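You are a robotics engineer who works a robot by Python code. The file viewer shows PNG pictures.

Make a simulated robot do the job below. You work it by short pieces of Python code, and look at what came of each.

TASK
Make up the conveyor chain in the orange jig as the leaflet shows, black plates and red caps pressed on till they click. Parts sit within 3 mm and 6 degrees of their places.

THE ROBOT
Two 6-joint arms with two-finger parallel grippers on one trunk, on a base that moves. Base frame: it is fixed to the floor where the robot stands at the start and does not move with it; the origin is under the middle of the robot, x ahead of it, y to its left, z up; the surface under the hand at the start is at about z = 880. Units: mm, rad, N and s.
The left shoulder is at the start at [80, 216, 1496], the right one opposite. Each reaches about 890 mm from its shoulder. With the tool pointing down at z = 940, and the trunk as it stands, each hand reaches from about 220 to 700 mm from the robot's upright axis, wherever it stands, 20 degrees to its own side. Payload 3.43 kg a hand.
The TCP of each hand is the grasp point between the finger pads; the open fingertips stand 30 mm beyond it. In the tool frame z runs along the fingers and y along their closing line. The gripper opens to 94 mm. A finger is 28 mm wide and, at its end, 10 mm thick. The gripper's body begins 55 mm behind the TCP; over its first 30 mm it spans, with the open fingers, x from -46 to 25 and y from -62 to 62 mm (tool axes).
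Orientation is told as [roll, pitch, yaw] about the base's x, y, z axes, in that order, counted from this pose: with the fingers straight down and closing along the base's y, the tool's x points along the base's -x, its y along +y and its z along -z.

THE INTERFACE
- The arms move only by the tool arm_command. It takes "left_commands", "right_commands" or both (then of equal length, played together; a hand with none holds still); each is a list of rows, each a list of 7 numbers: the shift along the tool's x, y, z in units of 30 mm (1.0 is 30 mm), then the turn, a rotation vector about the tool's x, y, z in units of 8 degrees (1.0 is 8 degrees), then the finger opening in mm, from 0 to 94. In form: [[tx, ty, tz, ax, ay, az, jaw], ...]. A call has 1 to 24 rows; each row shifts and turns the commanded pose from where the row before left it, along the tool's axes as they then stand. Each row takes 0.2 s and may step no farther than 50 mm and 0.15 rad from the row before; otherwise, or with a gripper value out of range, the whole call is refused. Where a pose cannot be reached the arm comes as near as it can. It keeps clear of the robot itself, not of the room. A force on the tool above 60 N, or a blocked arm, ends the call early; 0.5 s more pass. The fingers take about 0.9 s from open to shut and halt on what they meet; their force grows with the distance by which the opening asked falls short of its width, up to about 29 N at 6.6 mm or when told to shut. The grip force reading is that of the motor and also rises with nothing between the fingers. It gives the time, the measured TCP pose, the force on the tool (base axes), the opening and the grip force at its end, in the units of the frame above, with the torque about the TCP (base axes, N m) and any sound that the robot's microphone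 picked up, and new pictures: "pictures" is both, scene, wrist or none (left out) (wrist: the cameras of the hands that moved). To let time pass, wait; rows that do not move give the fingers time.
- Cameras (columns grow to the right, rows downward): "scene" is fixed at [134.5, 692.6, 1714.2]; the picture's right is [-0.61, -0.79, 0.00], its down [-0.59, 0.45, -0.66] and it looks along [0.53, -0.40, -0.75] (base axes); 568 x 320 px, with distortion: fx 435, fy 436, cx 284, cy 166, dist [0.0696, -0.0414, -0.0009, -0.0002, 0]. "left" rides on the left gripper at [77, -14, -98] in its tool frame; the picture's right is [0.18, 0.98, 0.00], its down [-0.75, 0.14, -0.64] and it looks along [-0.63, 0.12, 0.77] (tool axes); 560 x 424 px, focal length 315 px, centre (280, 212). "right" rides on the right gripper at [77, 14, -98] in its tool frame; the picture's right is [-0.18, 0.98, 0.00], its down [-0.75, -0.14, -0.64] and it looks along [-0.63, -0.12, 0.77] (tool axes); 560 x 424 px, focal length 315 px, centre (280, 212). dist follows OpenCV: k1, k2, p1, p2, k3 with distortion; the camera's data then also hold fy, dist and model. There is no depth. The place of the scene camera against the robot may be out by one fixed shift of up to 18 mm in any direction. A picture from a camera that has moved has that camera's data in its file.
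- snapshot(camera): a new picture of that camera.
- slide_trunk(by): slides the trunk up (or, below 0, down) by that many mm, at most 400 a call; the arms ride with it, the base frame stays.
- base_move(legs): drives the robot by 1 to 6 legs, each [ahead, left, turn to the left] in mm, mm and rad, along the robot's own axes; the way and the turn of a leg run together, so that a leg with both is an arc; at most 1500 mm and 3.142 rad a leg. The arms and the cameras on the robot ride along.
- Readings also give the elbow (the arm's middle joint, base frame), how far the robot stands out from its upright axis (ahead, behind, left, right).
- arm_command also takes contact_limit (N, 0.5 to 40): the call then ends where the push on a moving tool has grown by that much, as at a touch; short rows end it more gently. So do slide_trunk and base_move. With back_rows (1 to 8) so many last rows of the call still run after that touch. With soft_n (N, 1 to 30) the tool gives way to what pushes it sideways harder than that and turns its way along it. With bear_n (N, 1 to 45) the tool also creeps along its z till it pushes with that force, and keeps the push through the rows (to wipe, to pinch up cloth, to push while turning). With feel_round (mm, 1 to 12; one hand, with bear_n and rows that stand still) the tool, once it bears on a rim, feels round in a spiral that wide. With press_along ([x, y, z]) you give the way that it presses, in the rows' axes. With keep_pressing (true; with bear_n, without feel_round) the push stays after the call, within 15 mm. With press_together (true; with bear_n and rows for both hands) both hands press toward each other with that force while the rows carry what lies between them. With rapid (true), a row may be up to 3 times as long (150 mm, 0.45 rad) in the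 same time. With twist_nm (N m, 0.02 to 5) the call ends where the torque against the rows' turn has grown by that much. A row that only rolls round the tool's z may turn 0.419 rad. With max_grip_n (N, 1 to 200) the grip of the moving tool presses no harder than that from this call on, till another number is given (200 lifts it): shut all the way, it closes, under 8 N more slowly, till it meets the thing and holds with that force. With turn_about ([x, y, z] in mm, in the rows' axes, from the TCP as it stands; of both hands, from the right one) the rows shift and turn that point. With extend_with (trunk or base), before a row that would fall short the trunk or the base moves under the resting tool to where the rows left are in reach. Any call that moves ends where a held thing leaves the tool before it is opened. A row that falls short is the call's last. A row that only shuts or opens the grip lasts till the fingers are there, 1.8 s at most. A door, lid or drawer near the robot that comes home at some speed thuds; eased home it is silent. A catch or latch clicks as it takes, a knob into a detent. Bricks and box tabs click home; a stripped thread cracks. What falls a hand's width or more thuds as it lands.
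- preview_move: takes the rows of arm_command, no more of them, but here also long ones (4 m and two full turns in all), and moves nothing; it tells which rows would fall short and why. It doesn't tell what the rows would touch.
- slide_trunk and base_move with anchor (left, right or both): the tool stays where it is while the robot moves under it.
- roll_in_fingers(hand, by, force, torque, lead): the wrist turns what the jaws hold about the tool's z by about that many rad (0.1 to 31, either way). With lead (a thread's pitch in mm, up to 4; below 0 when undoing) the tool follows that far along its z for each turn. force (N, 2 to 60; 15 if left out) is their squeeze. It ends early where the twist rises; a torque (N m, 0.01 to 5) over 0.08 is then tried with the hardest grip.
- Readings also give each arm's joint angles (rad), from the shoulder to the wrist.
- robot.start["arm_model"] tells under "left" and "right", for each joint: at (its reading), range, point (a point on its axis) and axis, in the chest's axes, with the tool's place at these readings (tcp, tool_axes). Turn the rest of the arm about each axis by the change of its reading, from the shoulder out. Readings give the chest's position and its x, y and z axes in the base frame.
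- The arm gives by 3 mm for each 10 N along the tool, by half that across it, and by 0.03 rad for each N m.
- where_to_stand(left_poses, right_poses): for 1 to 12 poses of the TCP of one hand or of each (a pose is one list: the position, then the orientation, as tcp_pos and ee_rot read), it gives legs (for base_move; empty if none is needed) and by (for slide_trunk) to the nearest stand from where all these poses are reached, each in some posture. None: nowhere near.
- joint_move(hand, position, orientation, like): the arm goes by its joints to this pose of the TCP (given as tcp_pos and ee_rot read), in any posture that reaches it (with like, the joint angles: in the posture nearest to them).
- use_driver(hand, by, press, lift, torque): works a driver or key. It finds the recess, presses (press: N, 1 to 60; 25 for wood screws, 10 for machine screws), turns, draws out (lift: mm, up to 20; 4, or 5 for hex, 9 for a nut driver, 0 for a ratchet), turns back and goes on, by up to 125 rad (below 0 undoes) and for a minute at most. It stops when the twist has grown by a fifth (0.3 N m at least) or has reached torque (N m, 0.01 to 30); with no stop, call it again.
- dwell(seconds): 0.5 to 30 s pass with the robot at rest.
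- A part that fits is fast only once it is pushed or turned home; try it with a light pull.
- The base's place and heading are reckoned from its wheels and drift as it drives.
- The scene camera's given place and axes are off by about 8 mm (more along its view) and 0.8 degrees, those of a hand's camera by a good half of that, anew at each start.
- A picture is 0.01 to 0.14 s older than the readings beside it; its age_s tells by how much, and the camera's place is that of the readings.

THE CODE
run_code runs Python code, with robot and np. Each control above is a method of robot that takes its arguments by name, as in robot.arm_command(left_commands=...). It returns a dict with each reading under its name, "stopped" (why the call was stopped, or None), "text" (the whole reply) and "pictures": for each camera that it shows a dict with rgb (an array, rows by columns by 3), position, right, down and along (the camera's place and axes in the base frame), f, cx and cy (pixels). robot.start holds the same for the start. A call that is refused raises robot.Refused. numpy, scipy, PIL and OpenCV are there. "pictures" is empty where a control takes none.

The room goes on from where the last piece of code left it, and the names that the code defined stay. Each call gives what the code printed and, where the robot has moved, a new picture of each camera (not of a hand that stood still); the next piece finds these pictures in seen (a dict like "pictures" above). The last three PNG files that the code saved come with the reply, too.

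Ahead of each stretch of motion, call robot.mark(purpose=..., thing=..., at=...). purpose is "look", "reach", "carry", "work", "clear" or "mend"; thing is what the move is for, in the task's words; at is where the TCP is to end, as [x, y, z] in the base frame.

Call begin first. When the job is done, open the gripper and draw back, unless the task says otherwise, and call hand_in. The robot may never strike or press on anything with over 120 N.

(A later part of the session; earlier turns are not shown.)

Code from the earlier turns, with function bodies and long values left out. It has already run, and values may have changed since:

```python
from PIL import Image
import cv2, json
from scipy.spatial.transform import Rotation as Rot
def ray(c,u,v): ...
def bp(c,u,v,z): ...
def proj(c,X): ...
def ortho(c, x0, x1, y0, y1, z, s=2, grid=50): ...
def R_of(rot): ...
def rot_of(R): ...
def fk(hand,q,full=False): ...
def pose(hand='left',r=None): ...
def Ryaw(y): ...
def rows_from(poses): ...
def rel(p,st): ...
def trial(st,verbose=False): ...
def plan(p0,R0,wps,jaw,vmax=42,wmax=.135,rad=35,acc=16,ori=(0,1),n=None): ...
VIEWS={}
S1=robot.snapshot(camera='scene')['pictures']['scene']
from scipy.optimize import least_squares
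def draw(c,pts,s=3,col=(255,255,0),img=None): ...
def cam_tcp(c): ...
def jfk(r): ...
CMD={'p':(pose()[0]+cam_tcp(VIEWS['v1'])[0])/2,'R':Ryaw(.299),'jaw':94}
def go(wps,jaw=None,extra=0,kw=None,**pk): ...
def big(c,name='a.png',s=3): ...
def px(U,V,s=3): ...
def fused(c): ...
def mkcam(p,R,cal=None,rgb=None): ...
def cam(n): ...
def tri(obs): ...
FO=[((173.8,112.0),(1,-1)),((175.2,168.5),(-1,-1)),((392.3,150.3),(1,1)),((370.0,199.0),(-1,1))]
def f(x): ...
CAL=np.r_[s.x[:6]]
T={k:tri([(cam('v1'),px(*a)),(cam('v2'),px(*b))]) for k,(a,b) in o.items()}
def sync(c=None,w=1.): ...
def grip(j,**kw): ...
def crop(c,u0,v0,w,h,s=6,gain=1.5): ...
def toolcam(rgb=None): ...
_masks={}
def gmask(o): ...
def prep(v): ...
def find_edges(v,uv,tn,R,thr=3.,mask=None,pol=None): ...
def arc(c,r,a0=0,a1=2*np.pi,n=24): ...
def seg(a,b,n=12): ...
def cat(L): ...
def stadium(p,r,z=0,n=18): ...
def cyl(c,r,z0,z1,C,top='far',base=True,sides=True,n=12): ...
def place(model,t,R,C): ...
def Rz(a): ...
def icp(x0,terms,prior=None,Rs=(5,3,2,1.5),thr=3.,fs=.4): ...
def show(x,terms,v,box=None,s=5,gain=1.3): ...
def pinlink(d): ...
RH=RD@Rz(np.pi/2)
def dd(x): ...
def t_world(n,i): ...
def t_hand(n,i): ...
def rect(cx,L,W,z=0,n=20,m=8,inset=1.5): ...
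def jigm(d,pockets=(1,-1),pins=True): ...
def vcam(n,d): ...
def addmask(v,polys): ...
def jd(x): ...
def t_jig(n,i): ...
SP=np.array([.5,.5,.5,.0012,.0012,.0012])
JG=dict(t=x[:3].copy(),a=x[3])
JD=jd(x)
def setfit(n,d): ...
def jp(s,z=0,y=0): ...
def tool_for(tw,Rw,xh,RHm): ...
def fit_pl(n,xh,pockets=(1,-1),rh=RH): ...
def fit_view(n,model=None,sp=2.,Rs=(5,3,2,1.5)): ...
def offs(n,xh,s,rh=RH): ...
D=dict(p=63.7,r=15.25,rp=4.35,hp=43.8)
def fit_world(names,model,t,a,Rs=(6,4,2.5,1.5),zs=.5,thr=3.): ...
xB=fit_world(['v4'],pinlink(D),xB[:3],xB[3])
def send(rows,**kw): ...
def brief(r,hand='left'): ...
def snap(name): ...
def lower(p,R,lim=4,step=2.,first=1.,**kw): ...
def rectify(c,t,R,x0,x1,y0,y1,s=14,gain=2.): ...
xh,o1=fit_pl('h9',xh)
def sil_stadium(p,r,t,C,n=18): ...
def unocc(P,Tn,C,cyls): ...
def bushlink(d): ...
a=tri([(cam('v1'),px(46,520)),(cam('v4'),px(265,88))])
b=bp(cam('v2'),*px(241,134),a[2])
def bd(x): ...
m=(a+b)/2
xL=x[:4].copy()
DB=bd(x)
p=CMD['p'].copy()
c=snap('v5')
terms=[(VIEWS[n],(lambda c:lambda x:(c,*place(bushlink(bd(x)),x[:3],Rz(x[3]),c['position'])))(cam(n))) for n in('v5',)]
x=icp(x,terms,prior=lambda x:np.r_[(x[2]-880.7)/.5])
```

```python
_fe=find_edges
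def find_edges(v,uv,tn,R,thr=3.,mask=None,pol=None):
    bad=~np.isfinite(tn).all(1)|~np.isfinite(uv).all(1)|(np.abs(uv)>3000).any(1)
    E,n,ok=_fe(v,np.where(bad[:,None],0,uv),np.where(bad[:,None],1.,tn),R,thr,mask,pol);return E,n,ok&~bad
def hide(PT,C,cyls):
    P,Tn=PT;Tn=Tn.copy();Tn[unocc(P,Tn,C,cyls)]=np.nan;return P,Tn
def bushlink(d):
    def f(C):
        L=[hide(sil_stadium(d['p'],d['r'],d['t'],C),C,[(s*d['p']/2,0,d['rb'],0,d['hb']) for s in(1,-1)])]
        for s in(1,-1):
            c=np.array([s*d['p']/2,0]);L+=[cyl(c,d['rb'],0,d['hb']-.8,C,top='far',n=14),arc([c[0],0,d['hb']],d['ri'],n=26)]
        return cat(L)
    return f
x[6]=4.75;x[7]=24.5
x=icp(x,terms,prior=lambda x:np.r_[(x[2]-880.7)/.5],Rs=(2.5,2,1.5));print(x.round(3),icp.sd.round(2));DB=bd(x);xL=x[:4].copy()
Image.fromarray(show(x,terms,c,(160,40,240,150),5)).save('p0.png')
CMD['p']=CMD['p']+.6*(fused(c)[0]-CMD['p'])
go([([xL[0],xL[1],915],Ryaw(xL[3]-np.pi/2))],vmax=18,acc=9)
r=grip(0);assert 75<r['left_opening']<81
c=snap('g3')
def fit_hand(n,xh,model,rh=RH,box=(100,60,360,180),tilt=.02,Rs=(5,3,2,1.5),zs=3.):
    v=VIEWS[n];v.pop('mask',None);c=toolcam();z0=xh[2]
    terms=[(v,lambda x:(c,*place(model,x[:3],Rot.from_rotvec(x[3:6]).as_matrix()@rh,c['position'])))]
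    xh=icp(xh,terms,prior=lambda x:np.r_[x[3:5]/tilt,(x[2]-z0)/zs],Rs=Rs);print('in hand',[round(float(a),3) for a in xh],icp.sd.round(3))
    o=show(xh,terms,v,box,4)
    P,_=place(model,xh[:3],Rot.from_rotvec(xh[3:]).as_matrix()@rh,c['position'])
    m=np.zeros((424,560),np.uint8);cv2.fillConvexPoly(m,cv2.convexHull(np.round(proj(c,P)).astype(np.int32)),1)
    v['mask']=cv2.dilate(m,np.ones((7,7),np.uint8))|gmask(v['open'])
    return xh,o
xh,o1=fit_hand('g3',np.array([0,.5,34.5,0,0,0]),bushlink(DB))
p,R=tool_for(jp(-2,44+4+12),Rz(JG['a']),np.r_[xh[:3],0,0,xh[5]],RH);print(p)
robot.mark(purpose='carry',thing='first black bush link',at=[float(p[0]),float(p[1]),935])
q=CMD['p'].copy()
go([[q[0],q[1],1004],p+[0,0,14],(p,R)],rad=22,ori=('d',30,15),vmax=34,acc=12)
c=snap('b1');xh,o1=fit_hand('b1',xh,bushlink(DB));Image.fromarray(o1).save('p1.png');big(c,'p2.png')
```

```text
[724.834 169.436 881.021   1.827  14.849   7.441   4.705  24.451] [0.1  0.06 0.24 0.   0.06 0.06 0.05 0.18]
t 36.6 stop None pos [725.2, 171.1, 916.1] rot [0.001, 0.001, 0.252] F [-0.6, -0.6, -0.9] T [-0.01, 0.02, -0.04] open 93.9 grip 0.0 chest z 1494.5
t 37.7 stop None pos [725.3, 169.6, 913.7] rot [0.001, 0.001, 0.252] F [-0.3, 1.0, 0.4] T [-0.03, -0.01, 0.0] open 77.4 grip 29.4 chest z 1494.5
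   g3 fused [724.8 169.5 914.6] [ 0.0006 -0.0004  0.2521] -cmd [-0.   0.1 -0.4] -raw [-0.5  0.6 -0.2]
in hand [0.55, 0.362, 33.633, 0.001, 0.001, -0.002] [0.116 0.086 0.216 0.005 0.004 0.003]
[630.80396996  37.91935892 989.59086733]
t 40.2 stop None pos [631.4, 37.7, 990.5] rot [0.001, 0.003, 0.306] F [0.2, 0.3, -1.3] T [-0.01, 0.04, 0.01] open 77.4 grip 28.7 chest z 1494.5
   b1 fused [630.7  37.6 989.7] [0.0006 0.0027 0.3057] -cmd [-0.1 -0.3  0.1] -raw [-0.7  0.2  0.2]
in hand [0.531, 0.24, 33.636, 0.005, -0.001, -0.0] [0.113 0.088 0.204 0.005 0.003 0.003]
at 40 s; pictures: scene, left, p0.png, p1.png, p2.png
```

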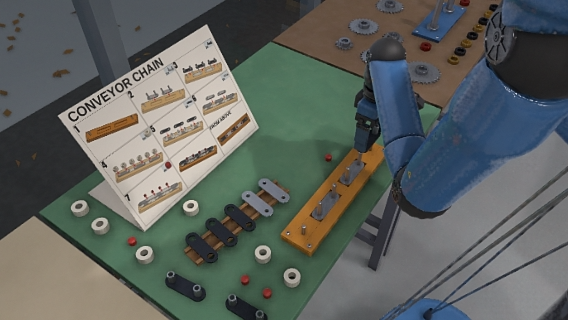

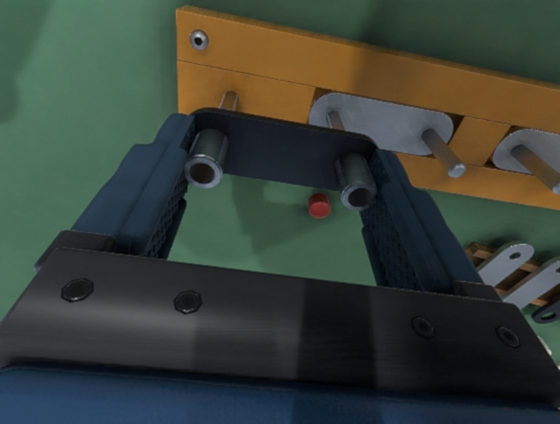

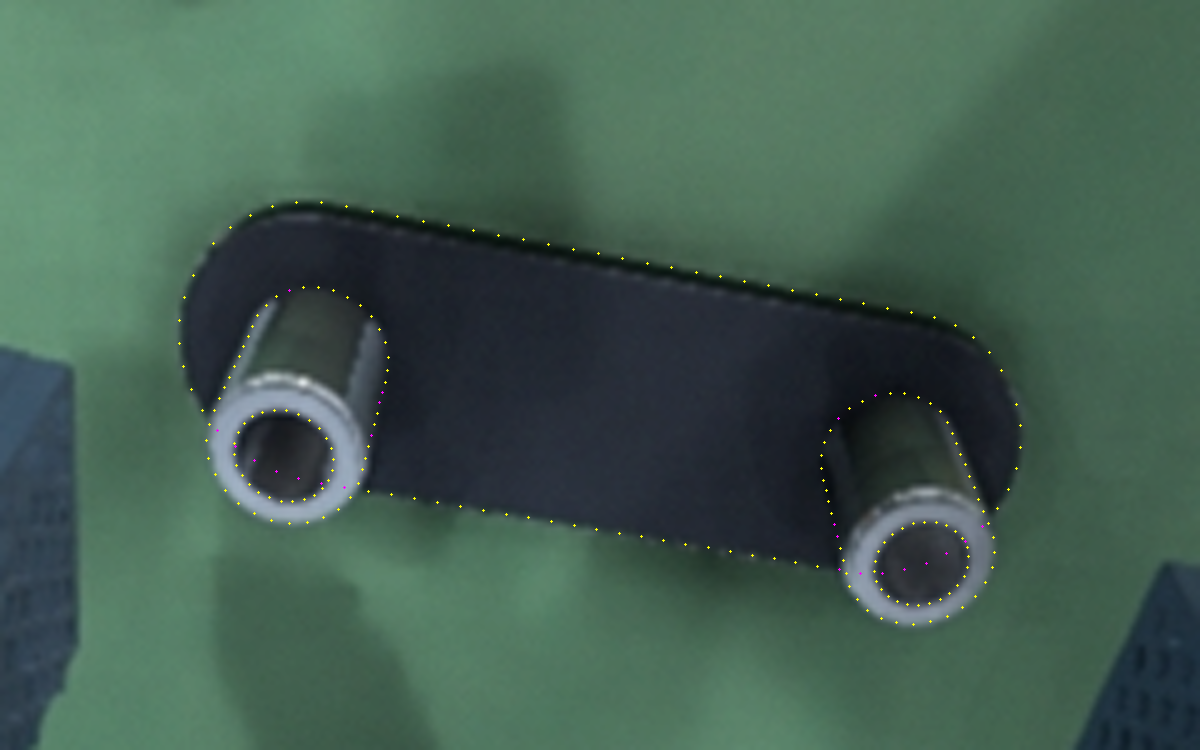

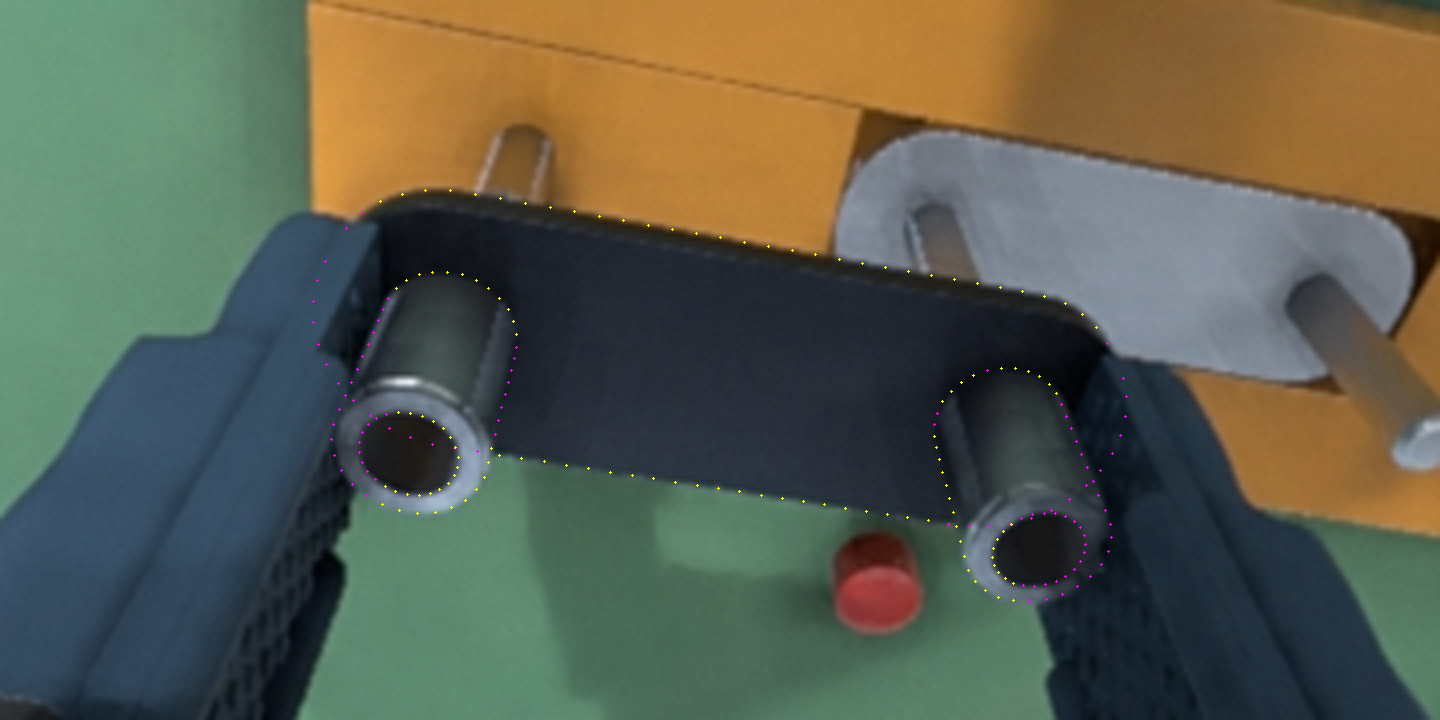

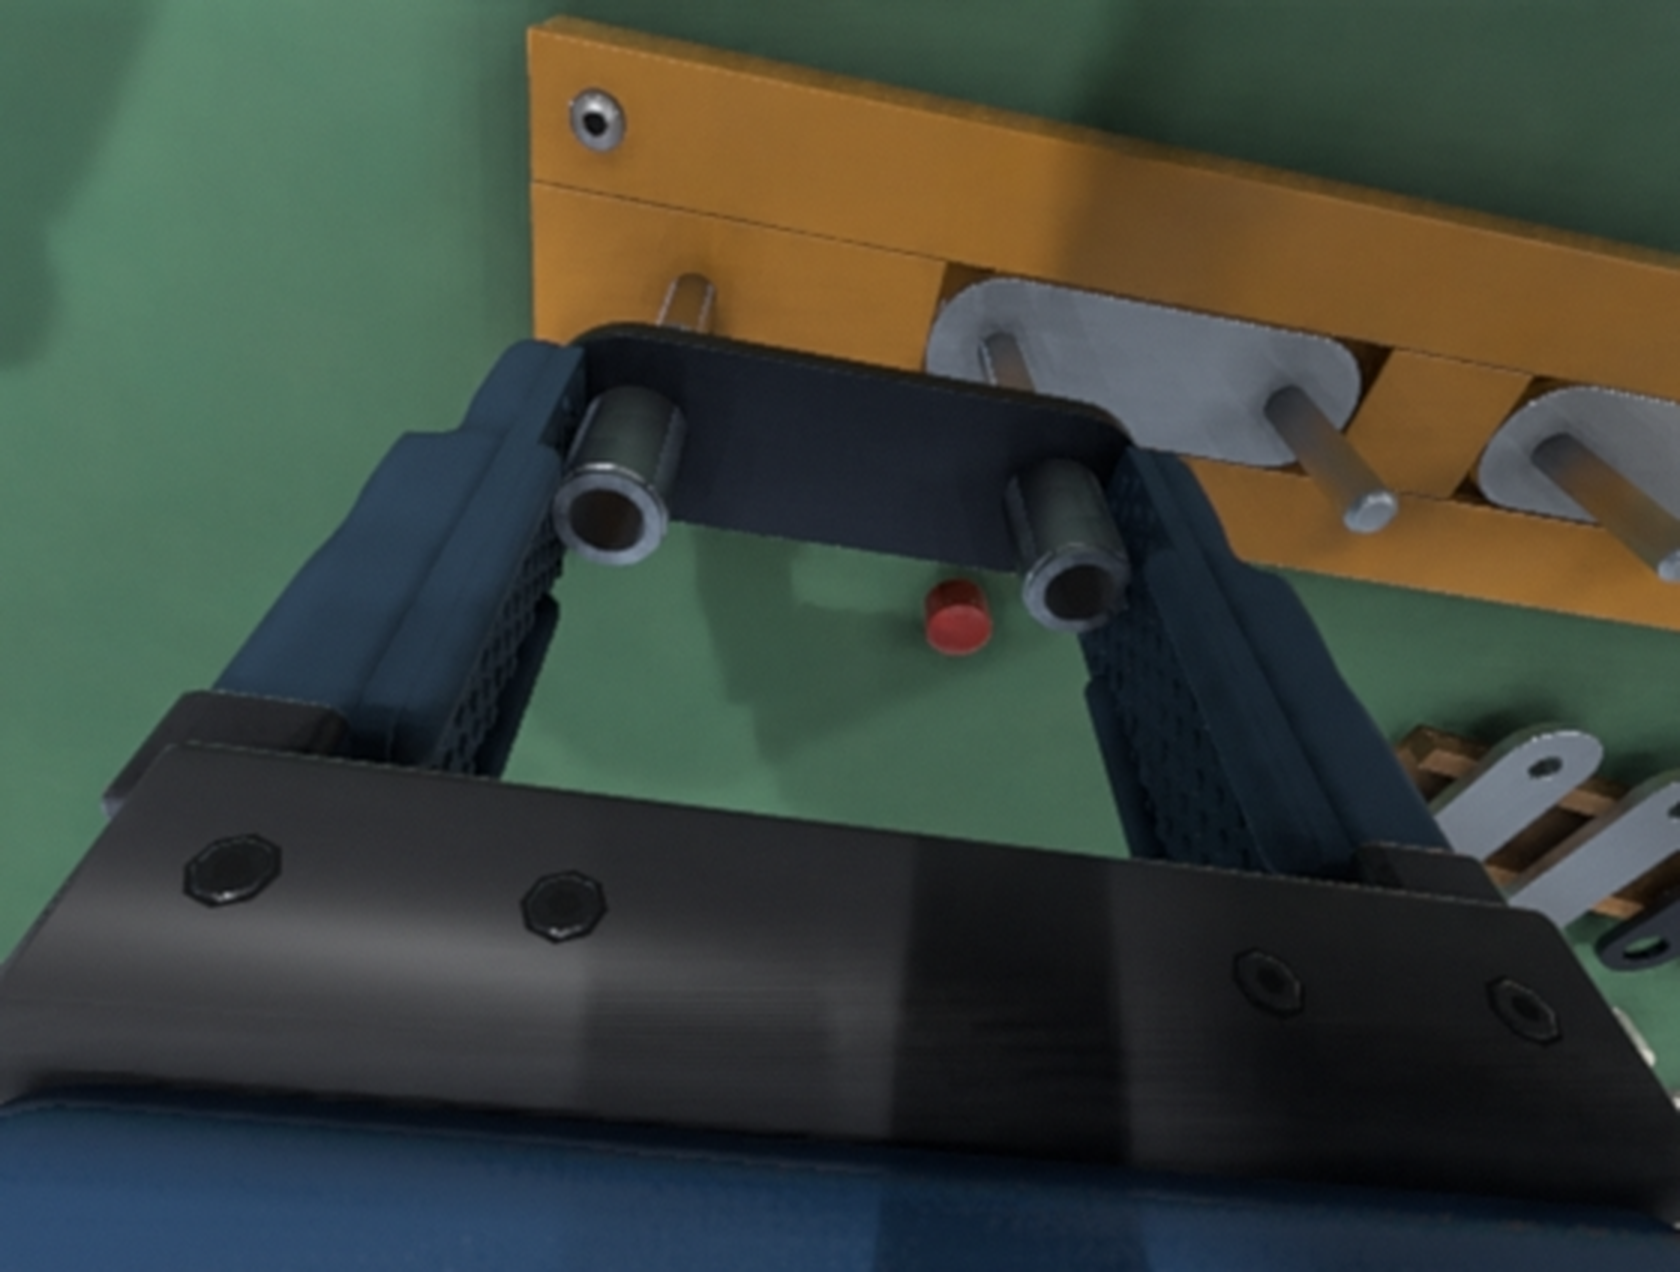

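```python
def vcam2(n,d,cal):
    p,R=VIEWS[n].setdefault('fz',fused(VIEWS[n]));return mkcam(p+d[:3],Rot.from_rotvec(d[3:]).as_matrix()@R,cal)
def vcam(n,d): return vcam2(n,d,CAL)
def pinlink(d):
    return lambda C:cat([hide(stadium(d['p'],d['r']),C,[(s*d['p']/2,0,d['rp'],0,d['hp']) for s in(1,-1)]),cyl(np.array([d['p']/2,0]),d['rp'],0,d['hp'],C),cyl(np.array([-d['p']/2,0]),d['rp'],0,d['hp'],C)])
def jig_full(d,links):
    def f(C):
        cy=[(s*2.5*d['p'],0,4.35,0,d['hj']) for s in(1,-1)]+[((s+e)*d['p'],0,4.35,0,44) for s in links for e in(.5,-.5)]
        L=[hide(rect(0,d['L'],d['W'],0,90,20),C,cy)]
        for s in(1,-1):
            a,b=s*d['p']-d['Lp']/2,s*d['p']+d['Lp']/2;w=d['Wp']/2
            if s in links: L+=[hide(seg([e,g*(w-1),0],[e,g*8,0],4),C,cy) for e in(a,b) for g in(1,-1)]
            else: L.append(rect(s*d['p'],d['Lp'],d['Wp']))
        L+=[cyl(np.array([s*2.5*d['p'],0]),d['rp'],0,d['hj'],C) for s in(1,-1)]
        for s,o in links.items():
            L.append(place(pinlink(dict(D,p=d['p'])),np.array([s*d['p']+o[0],o[1],o[3]]),Rz(o[2]),C))
        return cat(L)
    return f
names=['v1','h1','h2','h4','h5','b1'];lk={'v1':(),'h1':(),'h2':(),'h4':(1,),'h5':(1,),'b1':(1,-1)}
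def mk(n,i):
    def fn(x):
        c=vcam2(n,x[i:i+6],x[18:24]);links={s:(x[10:14] if s==1 else x[14:18]) for s in lk[n]}
        return (c,*place(jig_full(jd(x),links),x[:3],Rz(x[3]),c['position']))
    return VIEWS[n],fn
terms=[mk(n,24+6*i) for i,n in enumerate(names)]
def d0(n):
    if 'fit' not in VIEWS[n]: return np.array([-.9,-1.1,0,0,0,0])
    p,R=fused(VIEWS[n]);q,Q=VIEWS[n]['fit'];return np.r_[q-p,Rot.from_matrix(Q@R.T).as_rotvec()]
x0=np.r_[JG['t'],JG['a'],JD['p'],JD['L'],JD['W'],JD['Lp'],JD['Wp'],JD['hj'],np.zeros(8),CAL,np.concatenate([d0(n) for n in names])]
def fing(cal):
    c=mkcam(np.zeros(3),np.eye(3),cal);return np.concatenate([proj(c,[a*13.6,b*47,30])[0]-uv for uv,(a,b) in FO])/.4
import time;t0=time.time()
x=icp(x0,terms,prior=lambda x:np.r_[(x[4]-63.6)/.3,x[10:18]/[.6,.6,.01,.4,.6,.6,.01,.4],fing(x[18:24]),x[21:24]/.006,x[24:]/np.tile(SP,len(names))],Rs=(3,2,1.5))
print(time.time()-t0);np.set_printoptions(suppress=True,linewidth=160)
print(x[:10].round(3),icp.sd[:10].round(3));print(x[10:18].round(3));print(x[18:24].round(4),icp.sd[18:24].round(4));print(x[24:].reshape(-1,6).round(4))
Image.fromarray(show(x,terms,VIEWS['b1'],(160,0,400,220),4)).save('p1.png')
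XB=x.copy()
```

```text
76.09465074539185
[592.167 160.266 895.53    1.881  63.787 381.531  80.395  95.19   31.418  26.236] [0.272 0.242 0.405 0.002 0.096 0.581 0.137 0.182 0.091 0.123]
[ 0.386 -0.063 -0.002 -0.814 -0.434 -0.367  0.002 -0.207]
[-5.4488  0.0486  4.5512  0.0003  0.0004 -0.0034] [0.2306 0.1992 0.2602 0.0014 0.0013 0.0012]
[[ 0.0663  1.1014 -0.2505  0.0004 -0.0002  0.0007]
 [ 0.308   0.2061 -0.2564  0.0004  0.0001 -0.0003]
 [ 0.2793  0.178   0.1987 -0.0002 -0.0001  0.0001]
 [-0.1999 -0.3853 -0.3487 -0.0002  0.0002  0.0006]
 [-0.28   -0.6181  0.2806 -0.0003 -0.0001  0.0003]
 [-0.1723 -0.4819  0.3768 -0.0005 -0.0001 -0.0005]]
at 40 s; pictures: p1.png
```

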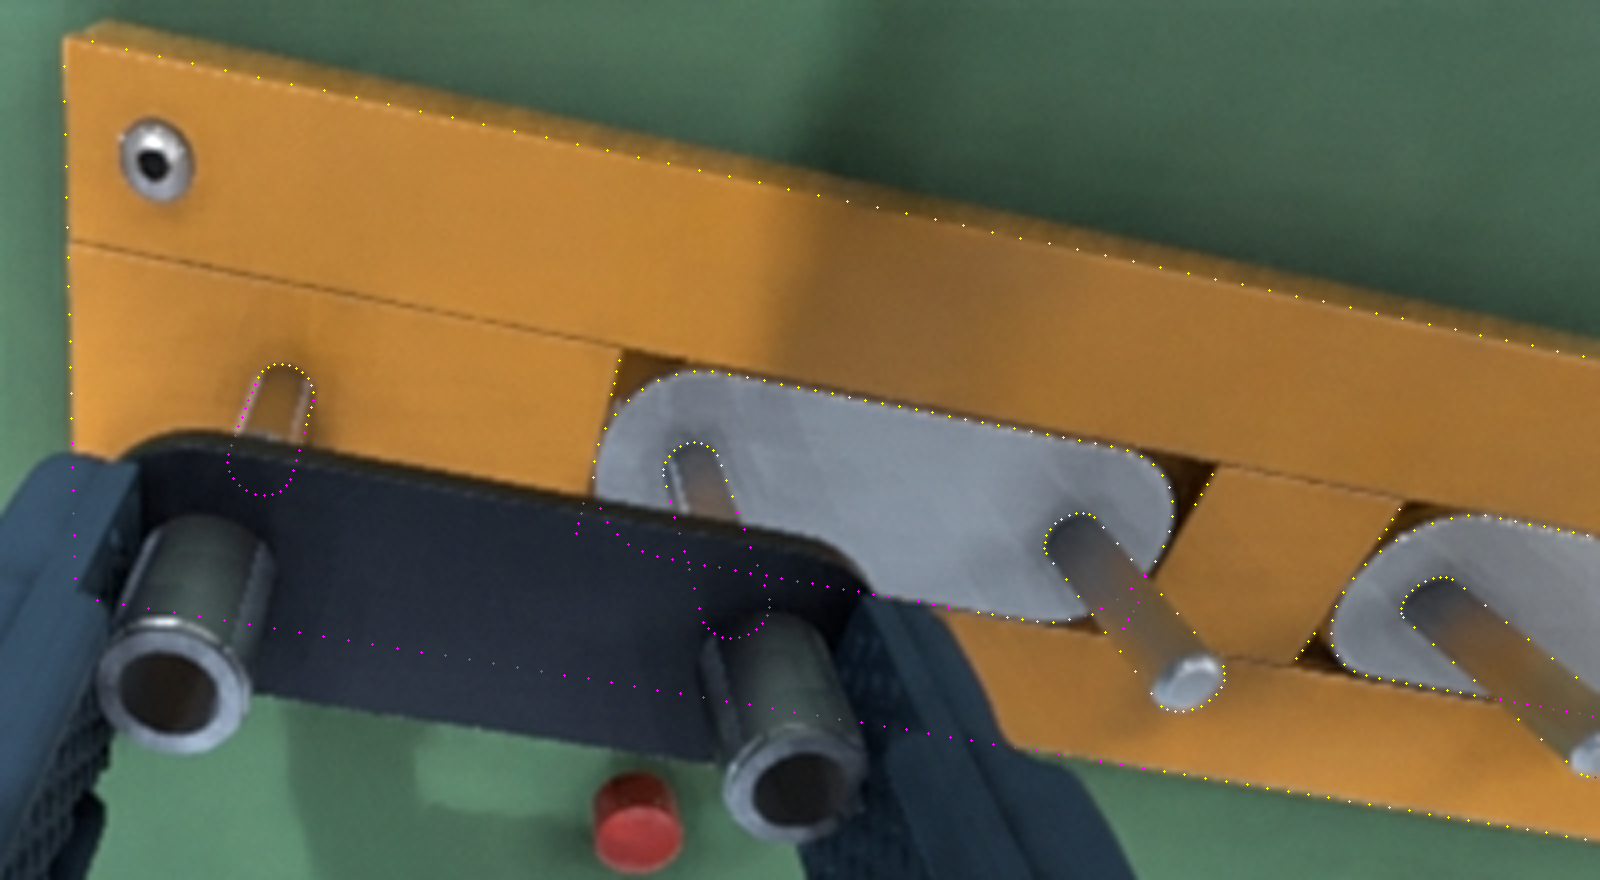

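```python
JG=dict(t=XB[:3].copy(),a=XB[3]);JD=jd(XB);CAL=XB[18:24].copy();LINKS={1:XB[10:14].copy(),-1:XB[14:18].copy()};_masks.clear()
for i,n in enumerate(names): setfit(n,XB[24+6*i:30+6*i])
D['p']=DB['p']=JD['p']
xh,o1=fit_hand('b1',xh,bushlink(DB),Rs=(2,1.5));offs('b1',xh,-2)
CMD['p']=CMD['p']+.7*(VIEWS['b1']['fit'][0]-CMD['p'])
p,R=tool_for(jp(-2,3,-.25)+Rz(JG['a'])@[-.3,0,0],Rz(JG['a']-.003),np.r_[xh[:3],0,0,xh[5]],RH);print(p,rot_of(R),rot_of(CMD['R']))
r=lower(p,R,8,step=3.5,first=3)
c=snap('b2');xh,o1=fit_hand('b2',xh,bushlink(DB),Rs=(3,2,1.5));o2=fit_view('b2',jig_full(JD,LINKS),Rs=(4,2.5,1.5));offs('b2',xh,-2)
Image.fromarray(o1).save('p1.png')
```

```text
in hand [0.465, 0.214, 33.766, 0.007, -0.002, -0.002] [0.115 0.087 0.209 0.005 0.003 0.003]
part in jig frame [-1.14  1.58 60.79] [ 0.0006  0.0069 -0.0031]
[631.90285319  38.4933136  932.29567122] [0.        0.        0.3053368] [0.         0.         0.30509397]
t 44.0 stop None pos [633.4, 38.9, 934.8] rot [0.0, 0.002, 0.304] F [-3.2, 0.2, 2.9] T [0.01, 0.04, -0.06] open 77.4 grip 28.8 chest z 1495.1
   b2 fused [632.6  39.3 934.2] [0.0009 0.0006 0.3042] -cmd [0.7 0.8 1.9] -raw [0.1 0.8 2.3]
in hand [0.482, 0.187, 33.793, 0.01, -0.001, -0.0] [0.133 0.095 0.24  0.005 0.004 0.003]
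view corr [-0.5393 -0.8191 -0.1597 -0.0003 -0.0007 -0.0002] [0.0693 0.1049 0.1175 0.0013 0.0013 0.0007]
part in jig frame [-0.33 -0.39  4.67] [-0.0009  0.0094 -0.0057]
at 44 s; pictures: scene, left, p1.png
```

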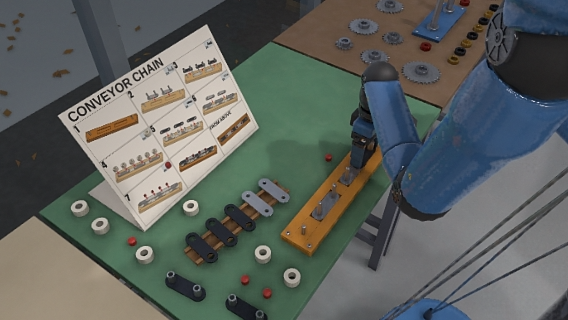

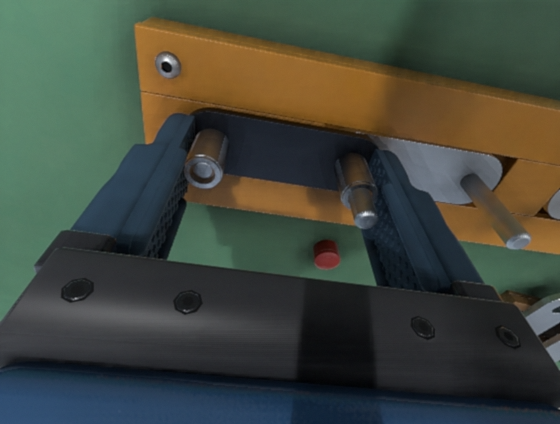

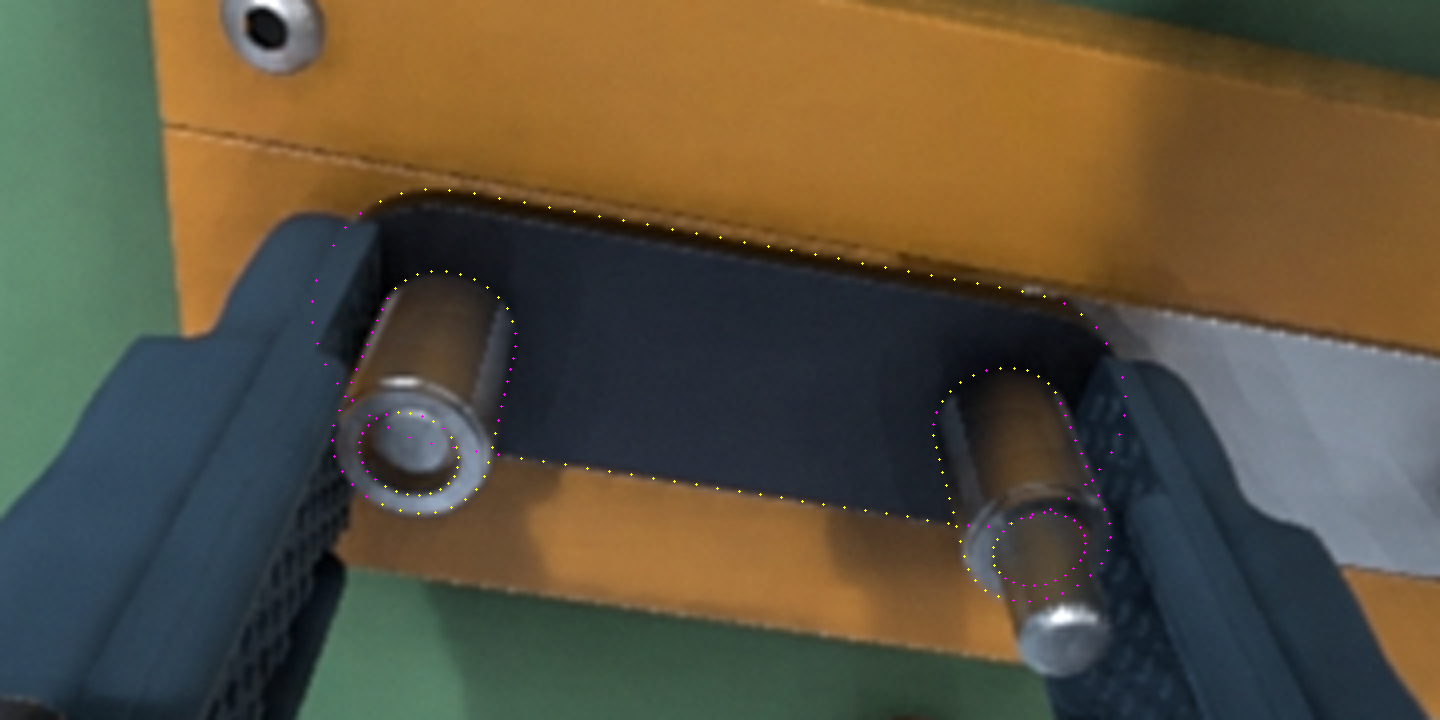

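```python
def scam(S,d):
    Q=Rot.from_rotvec(d[3:]).as_matrix();o=dict(S);o['position']=np.array(S['position'])+d[:3]
    for k in('right','down','along'): o[k]=Q@np.array(S[k])
    o['cx']=S['cx']-.5;o['cy']=S['cy']-.5;return o
def s1px(X,Y,s=1.8,x1=950,y1=750): return proj(S1,[x1-Y/s,y1-X/s,880])[0]
J=lambda x,y,z:JG['t']+Rz(JG['a'])@np.array([x,y,z])
L2,W2=JD['L']/2,JD['W']/2
cor=[(J(L2,-W2,0),(678,689)),(J(-L2,-W2,0),(1335,487)),(J(L2,W2,0),(719,831)),(J(2.5*JD['p'],0,27),(776,719)),(J(-2.5*JD['p'],0,27),(1338,543)),
 (T['g1n'],(801,548)),(T['g1f'],(783,431)),(T['g2n'],(702,561)),(T['g2f'],(684,446)),(T['b2f'],(485,472)),
 (np.r_[811.1,305.2,925],(790,209)),(np.r_[788.6,365,925],(678,250)),(np.r_[xB[:2]+32*np.array([np.cos(xB[3]),np.sin(xB[3])]),925],(959,171)),(np.r_[xB[:2]-32*np.array([np.cos(xB[3]),np.sin(xB[3])]),925],(1049,249)),
 (np.r_[732.9,138.6,905.4],(1080,386)),(np.r_[716.8,200.2,905.4],(968,414))]
s=least_squares(lambda d:np.r_[np.concatenate([proj(scam(S1,d),X)[0]-s1px(*q) for X,q in cor])/.4,d[:3]/15,d[3:]/.014],np.zeros(6));print(s.x.round(4),(s.fun[:-6]*.4).round(1))
SD=s.x;SC=scam(S1,SD)
# roller height from two hand views
rt=tri([(cam('v1'),px(1320,411)),(cam('h1'),px(1611,612))]);print('roller top',rt, tri([(cam('v3'),px(1500,514)),(SC,s1px(461,341))]))
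ct=tri([(cam('h1'),px(132,490)),(cam('b1'),px(958,623)),(cam('h4'),px(707,706))]);print('cap top',ct)
PARTS={}
for n,q in dict(rA=(603,860),rB=(574,712),rC=(461,341),rD=(206,432),rE=(123,196),rF=(89,58)).items(): PARTS[n]=bp(SC,*s1px(*q),rt[2]);print(n,PARTS[n].round(1))
for n,q in dict(cA=(1118,483),cB=(489,856),cC=(455,762),cD=(193,346)).items(): PARTS[n]=bp(SC,*s1px(*q),ct[2]);print(n,PARTS[n].round(1))
for n,(q1,q2) in dict(l2=((294,686),(244,577)),l3=((422,907),(377,796))).items():
    a,b=bp(SC,*s1px(*q1),905.4),bp(SC,*s1px(*q2),905.4);PARTS[n]=np.r_[((a+b)/2)[:2],881,np.arctan2(*(b-a)[[1,0]])];print(n,PARTS[n].round(3),np.linalg.norm(a-b))
print(bp(cam('v1'),*px(1577,812),905.4))
```

```text
[  9.3756 -11.283  -11.8857  -0.0218  -0.0066   0.0033] [-0.7  0.4 -0.6  0.3 -0.1 -0.2 -0.5 -0.1  0.4 -0.4  0.6 -0.4  0.2  0.3  0.3 -0.   0.5 -0.1  0.5  0.5 -0.2 -0.2 -0.4 -0.2 -0.2 -0.4  0.3 -0.3 -0.   0.5 -0.2
  0.5]
roller top [558.27373962 411.09572508 894.07058023] [759.4327532  471.27003672 895.61395118]
cap top [691.68624426 105.1875489  888.19281505]
rA [479.3 392.9 894.1]
rB [559.7 408.9 894.1]
rC [760.9 470.9 894.1]
rD [708.9 609.6 894.1]
rE [836.2 655.  894.1]
rF [910.9 673.6 894.1]
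cA [693.6 104.4 888.2]
cB [483.2 453.6 888.2]
cC [534.4 472.3 888.2]
cD [759.9 616.3 888.2]
l2 [594.672 576.659 881.      0.435] 63.8764529834647
l3 [477.863 506.467 881.      0.389] 63.90565010758557
[622.41137209 588.84666711 905.4       ]
at 44 s; pictures: none, as the robot has not moved
```

```python
def preview(wps,**pk):
    A=plan(CMD['p'],CMD['R'],wps,CMD['jaw'],**pk);A=A[::max(1,int(np.ceil(len(A)/23)))]+[A[-1]]
    t=robot.preview_move(left_commands=rows_from(A)[:24])['text']
    if 'every row' not in t: print('PREVIEW',t)
    return 'every row' in t
def gop(wps,jaw=None,**pk):
    assert preview(wps,**pk),'not in reach'
    return go(wps,jaw=jaw,**pk)
def soft_sync(c,w=.6): CMD['p']=CMD['p']+w*(c.get('fit',fused(c))[0]-CMD['p'])
robot.mark(purpose='clear',thing='first black bush link',at=[632,39,995])
grip(94)
xL=PARTS['l2'];robot.mark(purpose='reach',thing='second black bush link',at=[float(xL[0]),float(xL[1]),915])
p=CMD['p'].copy()
gop([[p[0],p[1],1000],[xL[0],xL[1]-15,995],([xL[0],xL[1],953],Ryaw(xL[3]-np.pi/2))],rad=28,ori=('d',50,15),vmax=46)
c=snap('v6');xL=fit_world(['v6'],bushlink(DB),xL[:3],xL[3],Rs=(8,5,3,2,1.5));Image.fromarray(show(xL,fit_world.terms,c,None,3)).save('p1.png')
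```

```text
t 45.6 stop None pos [633.7, 38.7, 934.6] rot [0.002, 0.003, 0.304] F [0.5, 0.0, -0.9] T [0.01, 0.0, -0.03] open 93.6 grip 0.1 chest z 1495.0
t 49.5 stop None pos [595.4, 577.5, 954.5] rot [-0.002, -0.004, -1.136] F [-0.1, -0.7, -0.5] T [0.01, -0.01, 0.01] open 93.6 grip 0.2 chest z 1495.0
   v6 fused [595.7 577.4 954.3] [-0.0008 -0.0033 -1.1375] -cmd [1.  0.7 1.3] -raw [-0.3  0.6  1.5]
world [593.87  574.915 881.548   0.437] [0.059 0.071 0.168 0.002]
at 49 s; pictures: scene, left, p1.png
```

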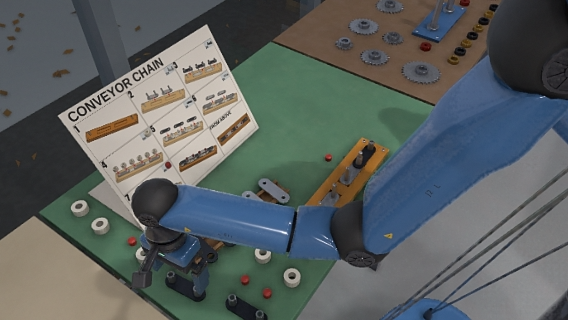

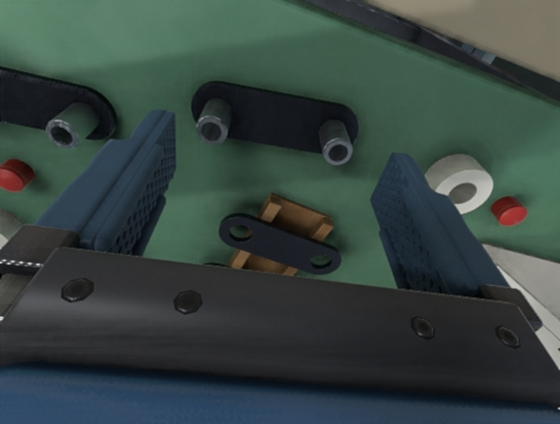

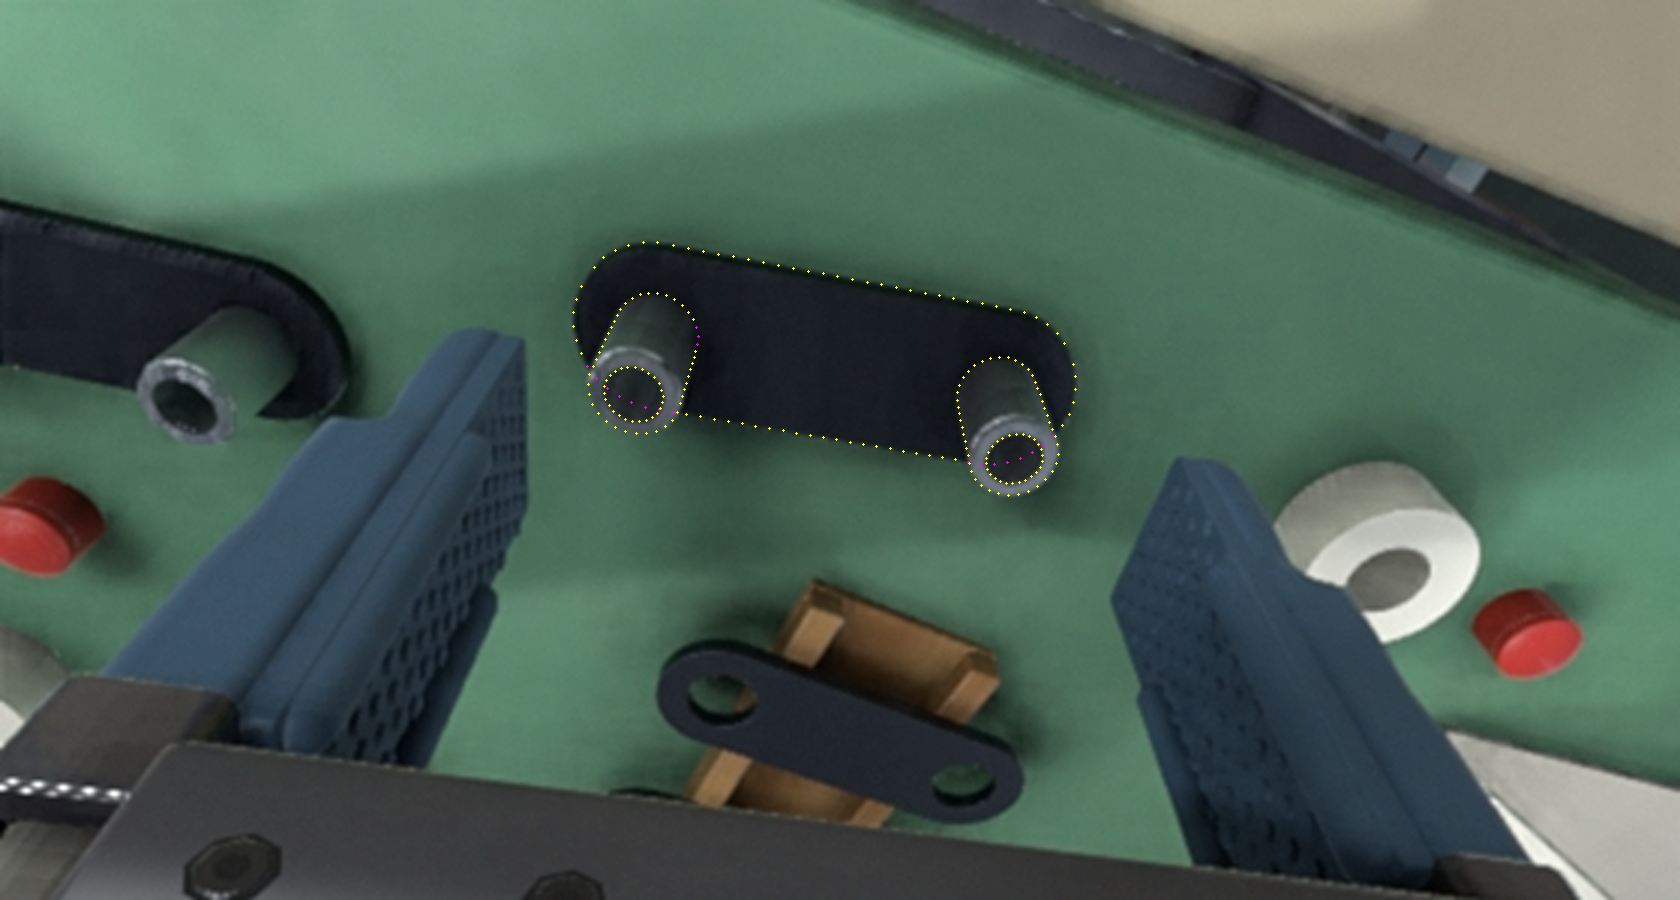

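```python
soft_sync(c)
go([([xL[0],xL[1],915],Ryaw(xL[3]-np.pi/2))],vmax=18,acc=9)
r=grip(0);assert 75<r['left_opening']<81
c=snap('g4');xh,o1=fit_hand('g4',np.array([0,.3,33.7,0,0,0]),bushlink(DB));soft_sync(c,.4)
p,R=tool_for(jp(0,44+4+10),Rz(JG['a']),np.r_[xh[:3],0,0,xh[5]],RH);print(p)
robot.mark(purpose='carry',thing='second black bush link',at=[float(p[0]),float(p[1]),934])
q=CMD['p'].copy()
gop([[q[0],q[1],1003],p+[0,0,15],(p,R)],rad=25,ori=('d',30,15),vmax=44,acc=12)
c=snap('b3');xh,o1=fit_hand('b3',xh,bushlink(DB));Image.fromarray(o1).save('p1.png')
def fit_view2(n,model,sp=2.,Rs=(5,3,2,1.5),x0=None,pr=None):
    """view correction together with extra model parameters"""
    v=VIEWS[n];x0=np.array(x0,float)
    def fn(x):
        c=vcam(n,x[:6]);return (c,*place(model(x[6:]),JG['t'],Rz(JG['a']),c['position']))
    terms=[(v,fn)];d=icp(np.r_[np.zeros(6),x0],terms,prior=lambda x:np.r_[x[:6]/(SP*[sp,sp,sp,1.5,1.5,1.5]),(x[6:]-x0)/pr],Rs=Rs);setfit(n,d[:6]);print('view corr',d.round(4),icp.sd.round(3))
    return d[6:],show(d,terms,v,(0,0,560,260),3)
e,o2=fit_view2('b3',lambda e:jig_full(JD,{1:e[:4],-1:e[4:]}),x0=np.r_[LINKS[1],LINKS[-1]],pr=np.array([.3,.3,.005,.3]*2));offs('b3',xh,0)
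Image.fromarray(o2).save('p2.png')
```

```text
t 50.5 stop None pos [594.8, 576.1, 915.4] rot [0.0, -0.002, -1.136] F [0.6, -0.1, 1.3] T [-0.03, 0.03, -0.02] open 93.6 grip 0.1 chest z 1495.1
t 51.6 stop None pos [594.5, 575.6, 915.5] rot [-0.002, 0.0, -1.137] F [0.0, 0.7, 0.5] T [-0.07, 0.11, -0.01] open 77.6 grip 29.1 chest z 1495.0
   g4 fused [594.4 575.6 914.6] [-0.0019 -0.0013 -1.1374] -cmd [ 0.5  0.7 -0.4] -raw [-0.1  1.   0.6]
in hand [-0.476, 0.52, 33.591, 0.001, -0.0, -0.005] [0.131 0.085 0.243 0.005 0.004 0.003]
[591.86967247 159.62631701 987.12033687]
t 55.2 stop None pos [591.8, 159.6, 985.4] rot [-0.002, 0.0, 0.304] F [0.3, 0.1, -2.2] T [0.03, -0.02, 0.02] open 77.6 grip 28.9 chest z 1495.0
   b3 fused [592.3 159.7 985.8] [-0.0014 -0.0011  0.3029] -cmd [ 0.4  0.1 -1.3] -raw [ 0.3  0.7 -0.4]
in hand [-0.61, 0.25, 33.617, 0.005, -0.001, -0.004] [0.118 0.08  0.21  0.005 0.003 0.003]
view corr [-0.4802  0.1612  0.4984 -0.0007 -0.0002  0.0002  0.0448 -0.1048 -0.0012 -0.8448 -0.1686 -0.4421  0.0017 -0.2554] [0.138 0.15  0.159 0.001 0.001 0.001 0.144 0.096 0.002 0.214 0.153 0.11  0.002 0.236]
part in jig frame [-0.05 -0.18 57.13] [-0.0017  0.0073 -0.0026]
at 55 s; pictures: scene, left, p1.png, p2.png
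```

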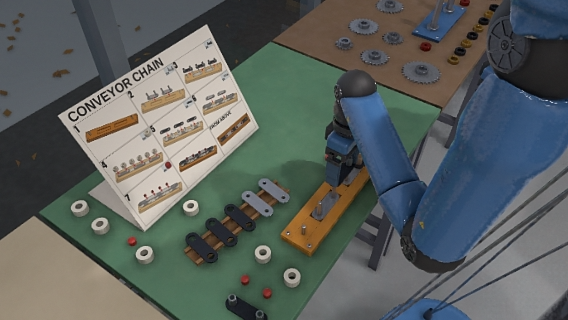

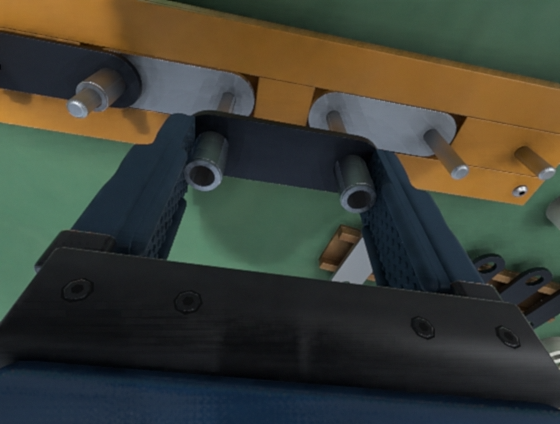

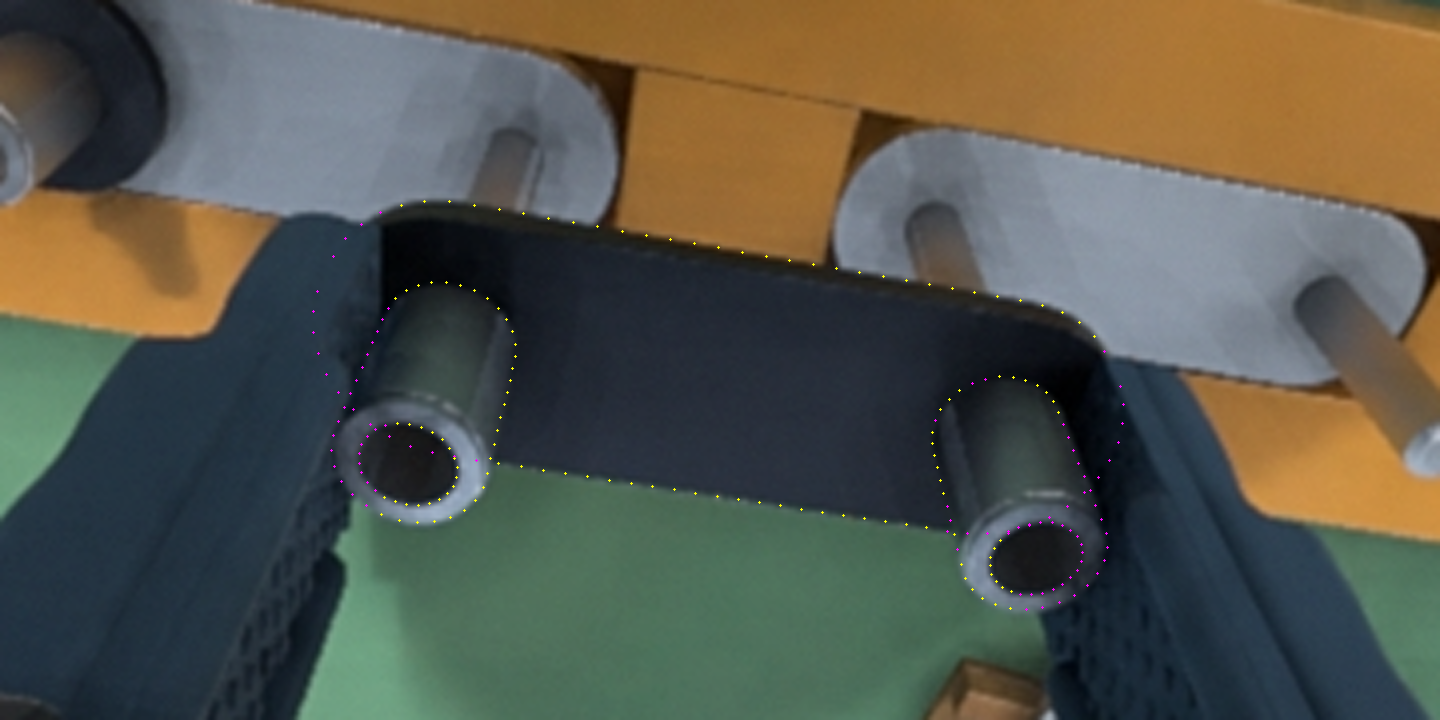

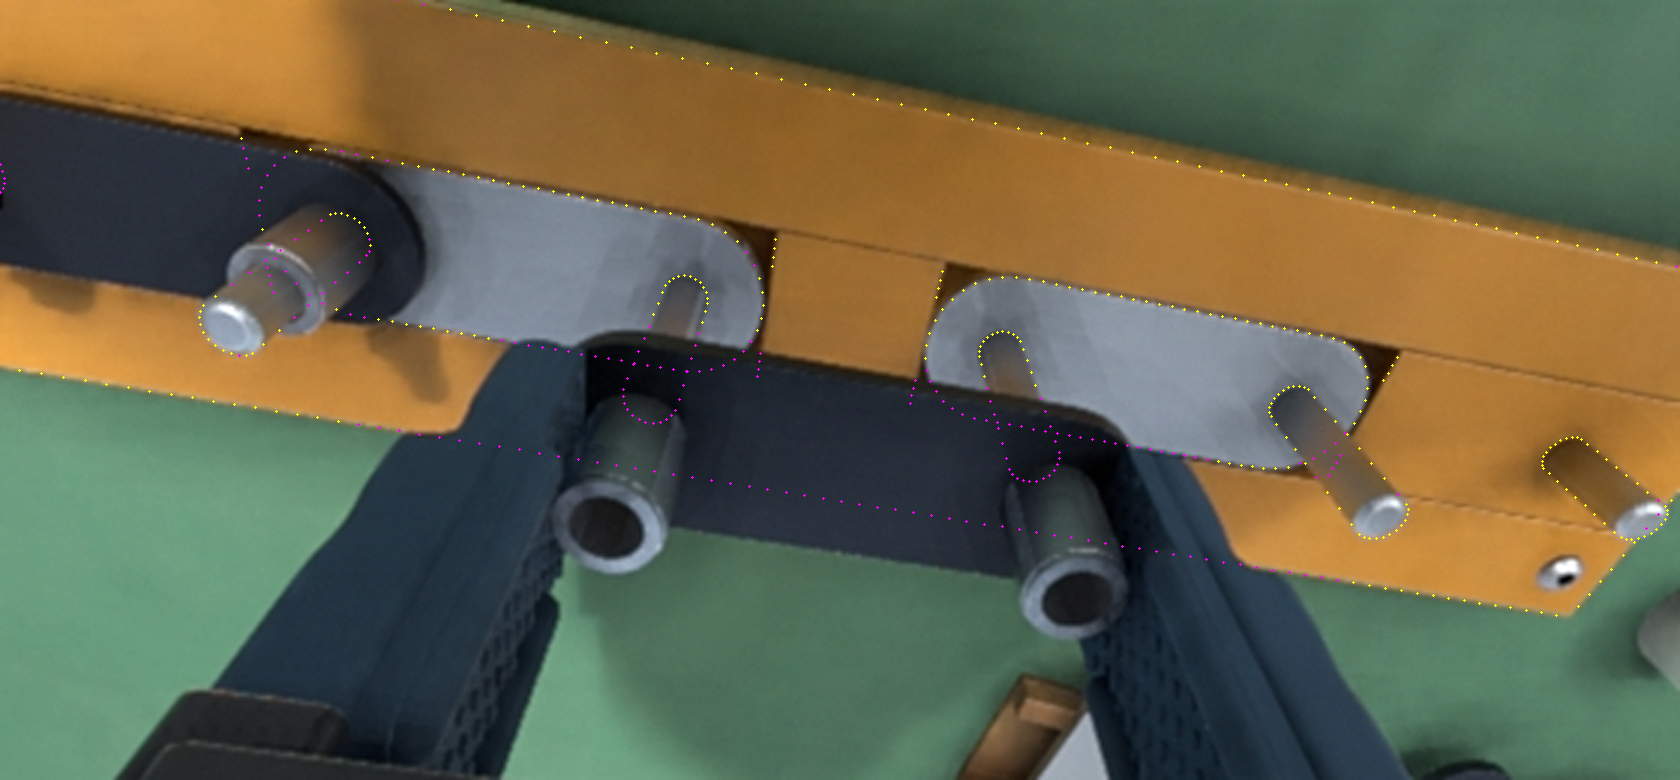

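```python
LINKS={1:e[:4],-1:e[4:]}
soft_sync(VIEWS['b3'],.8)
p,R=tool_for(jp(0,3,0.05)+Rz(JG['a'])@[-.1,0,0],Rz(JG['a']+.003),np.r_[xh[:3],0,0,xh[5]],RH)
r=lower(p,R,8,step=4,first=3)
c=snap('b4');xh,o1=fit_hand('b4',xh,bushlink(DB),Rs=(3,2,1.5));o2=fit_view('b4',jig_full(JD,LINKS),Rs=(4,2.5,1.5));offs('b4',xh,0)
```

```text
t 58.3 stop None pos [592.6, 159.4, 934.4] rot [-0.002, -0.002, 0.31] F [0.6, 0.6, 1.4] T [0.02, -0.02, 0.02] open 77.6 grip 29.0 chest z 1495.1
   b4 fused [592.3 159.5 933.8] [-0.0015 -0.0024  0.3107] -cmd [ 0.6 -0.2  1.6] -raw [0.6 0.6 1.8]
in hand [-0.589, 0.285, 33.575, 0.003, 0.004, -0.006] [0.16  0.087 0.3   0.006 0.005 0.004]
view corr [-0.7595 -0.3228  0.098  -0.0003 -0.0003  0.0003] [0.0619 0.1075 0.0995 0.0011 0.0013 0.0006]
part in jig frame [-0.61  0.27  4.76] [0.001  0.0047 0.0069]
at 58 s; pictures: scene, left
```

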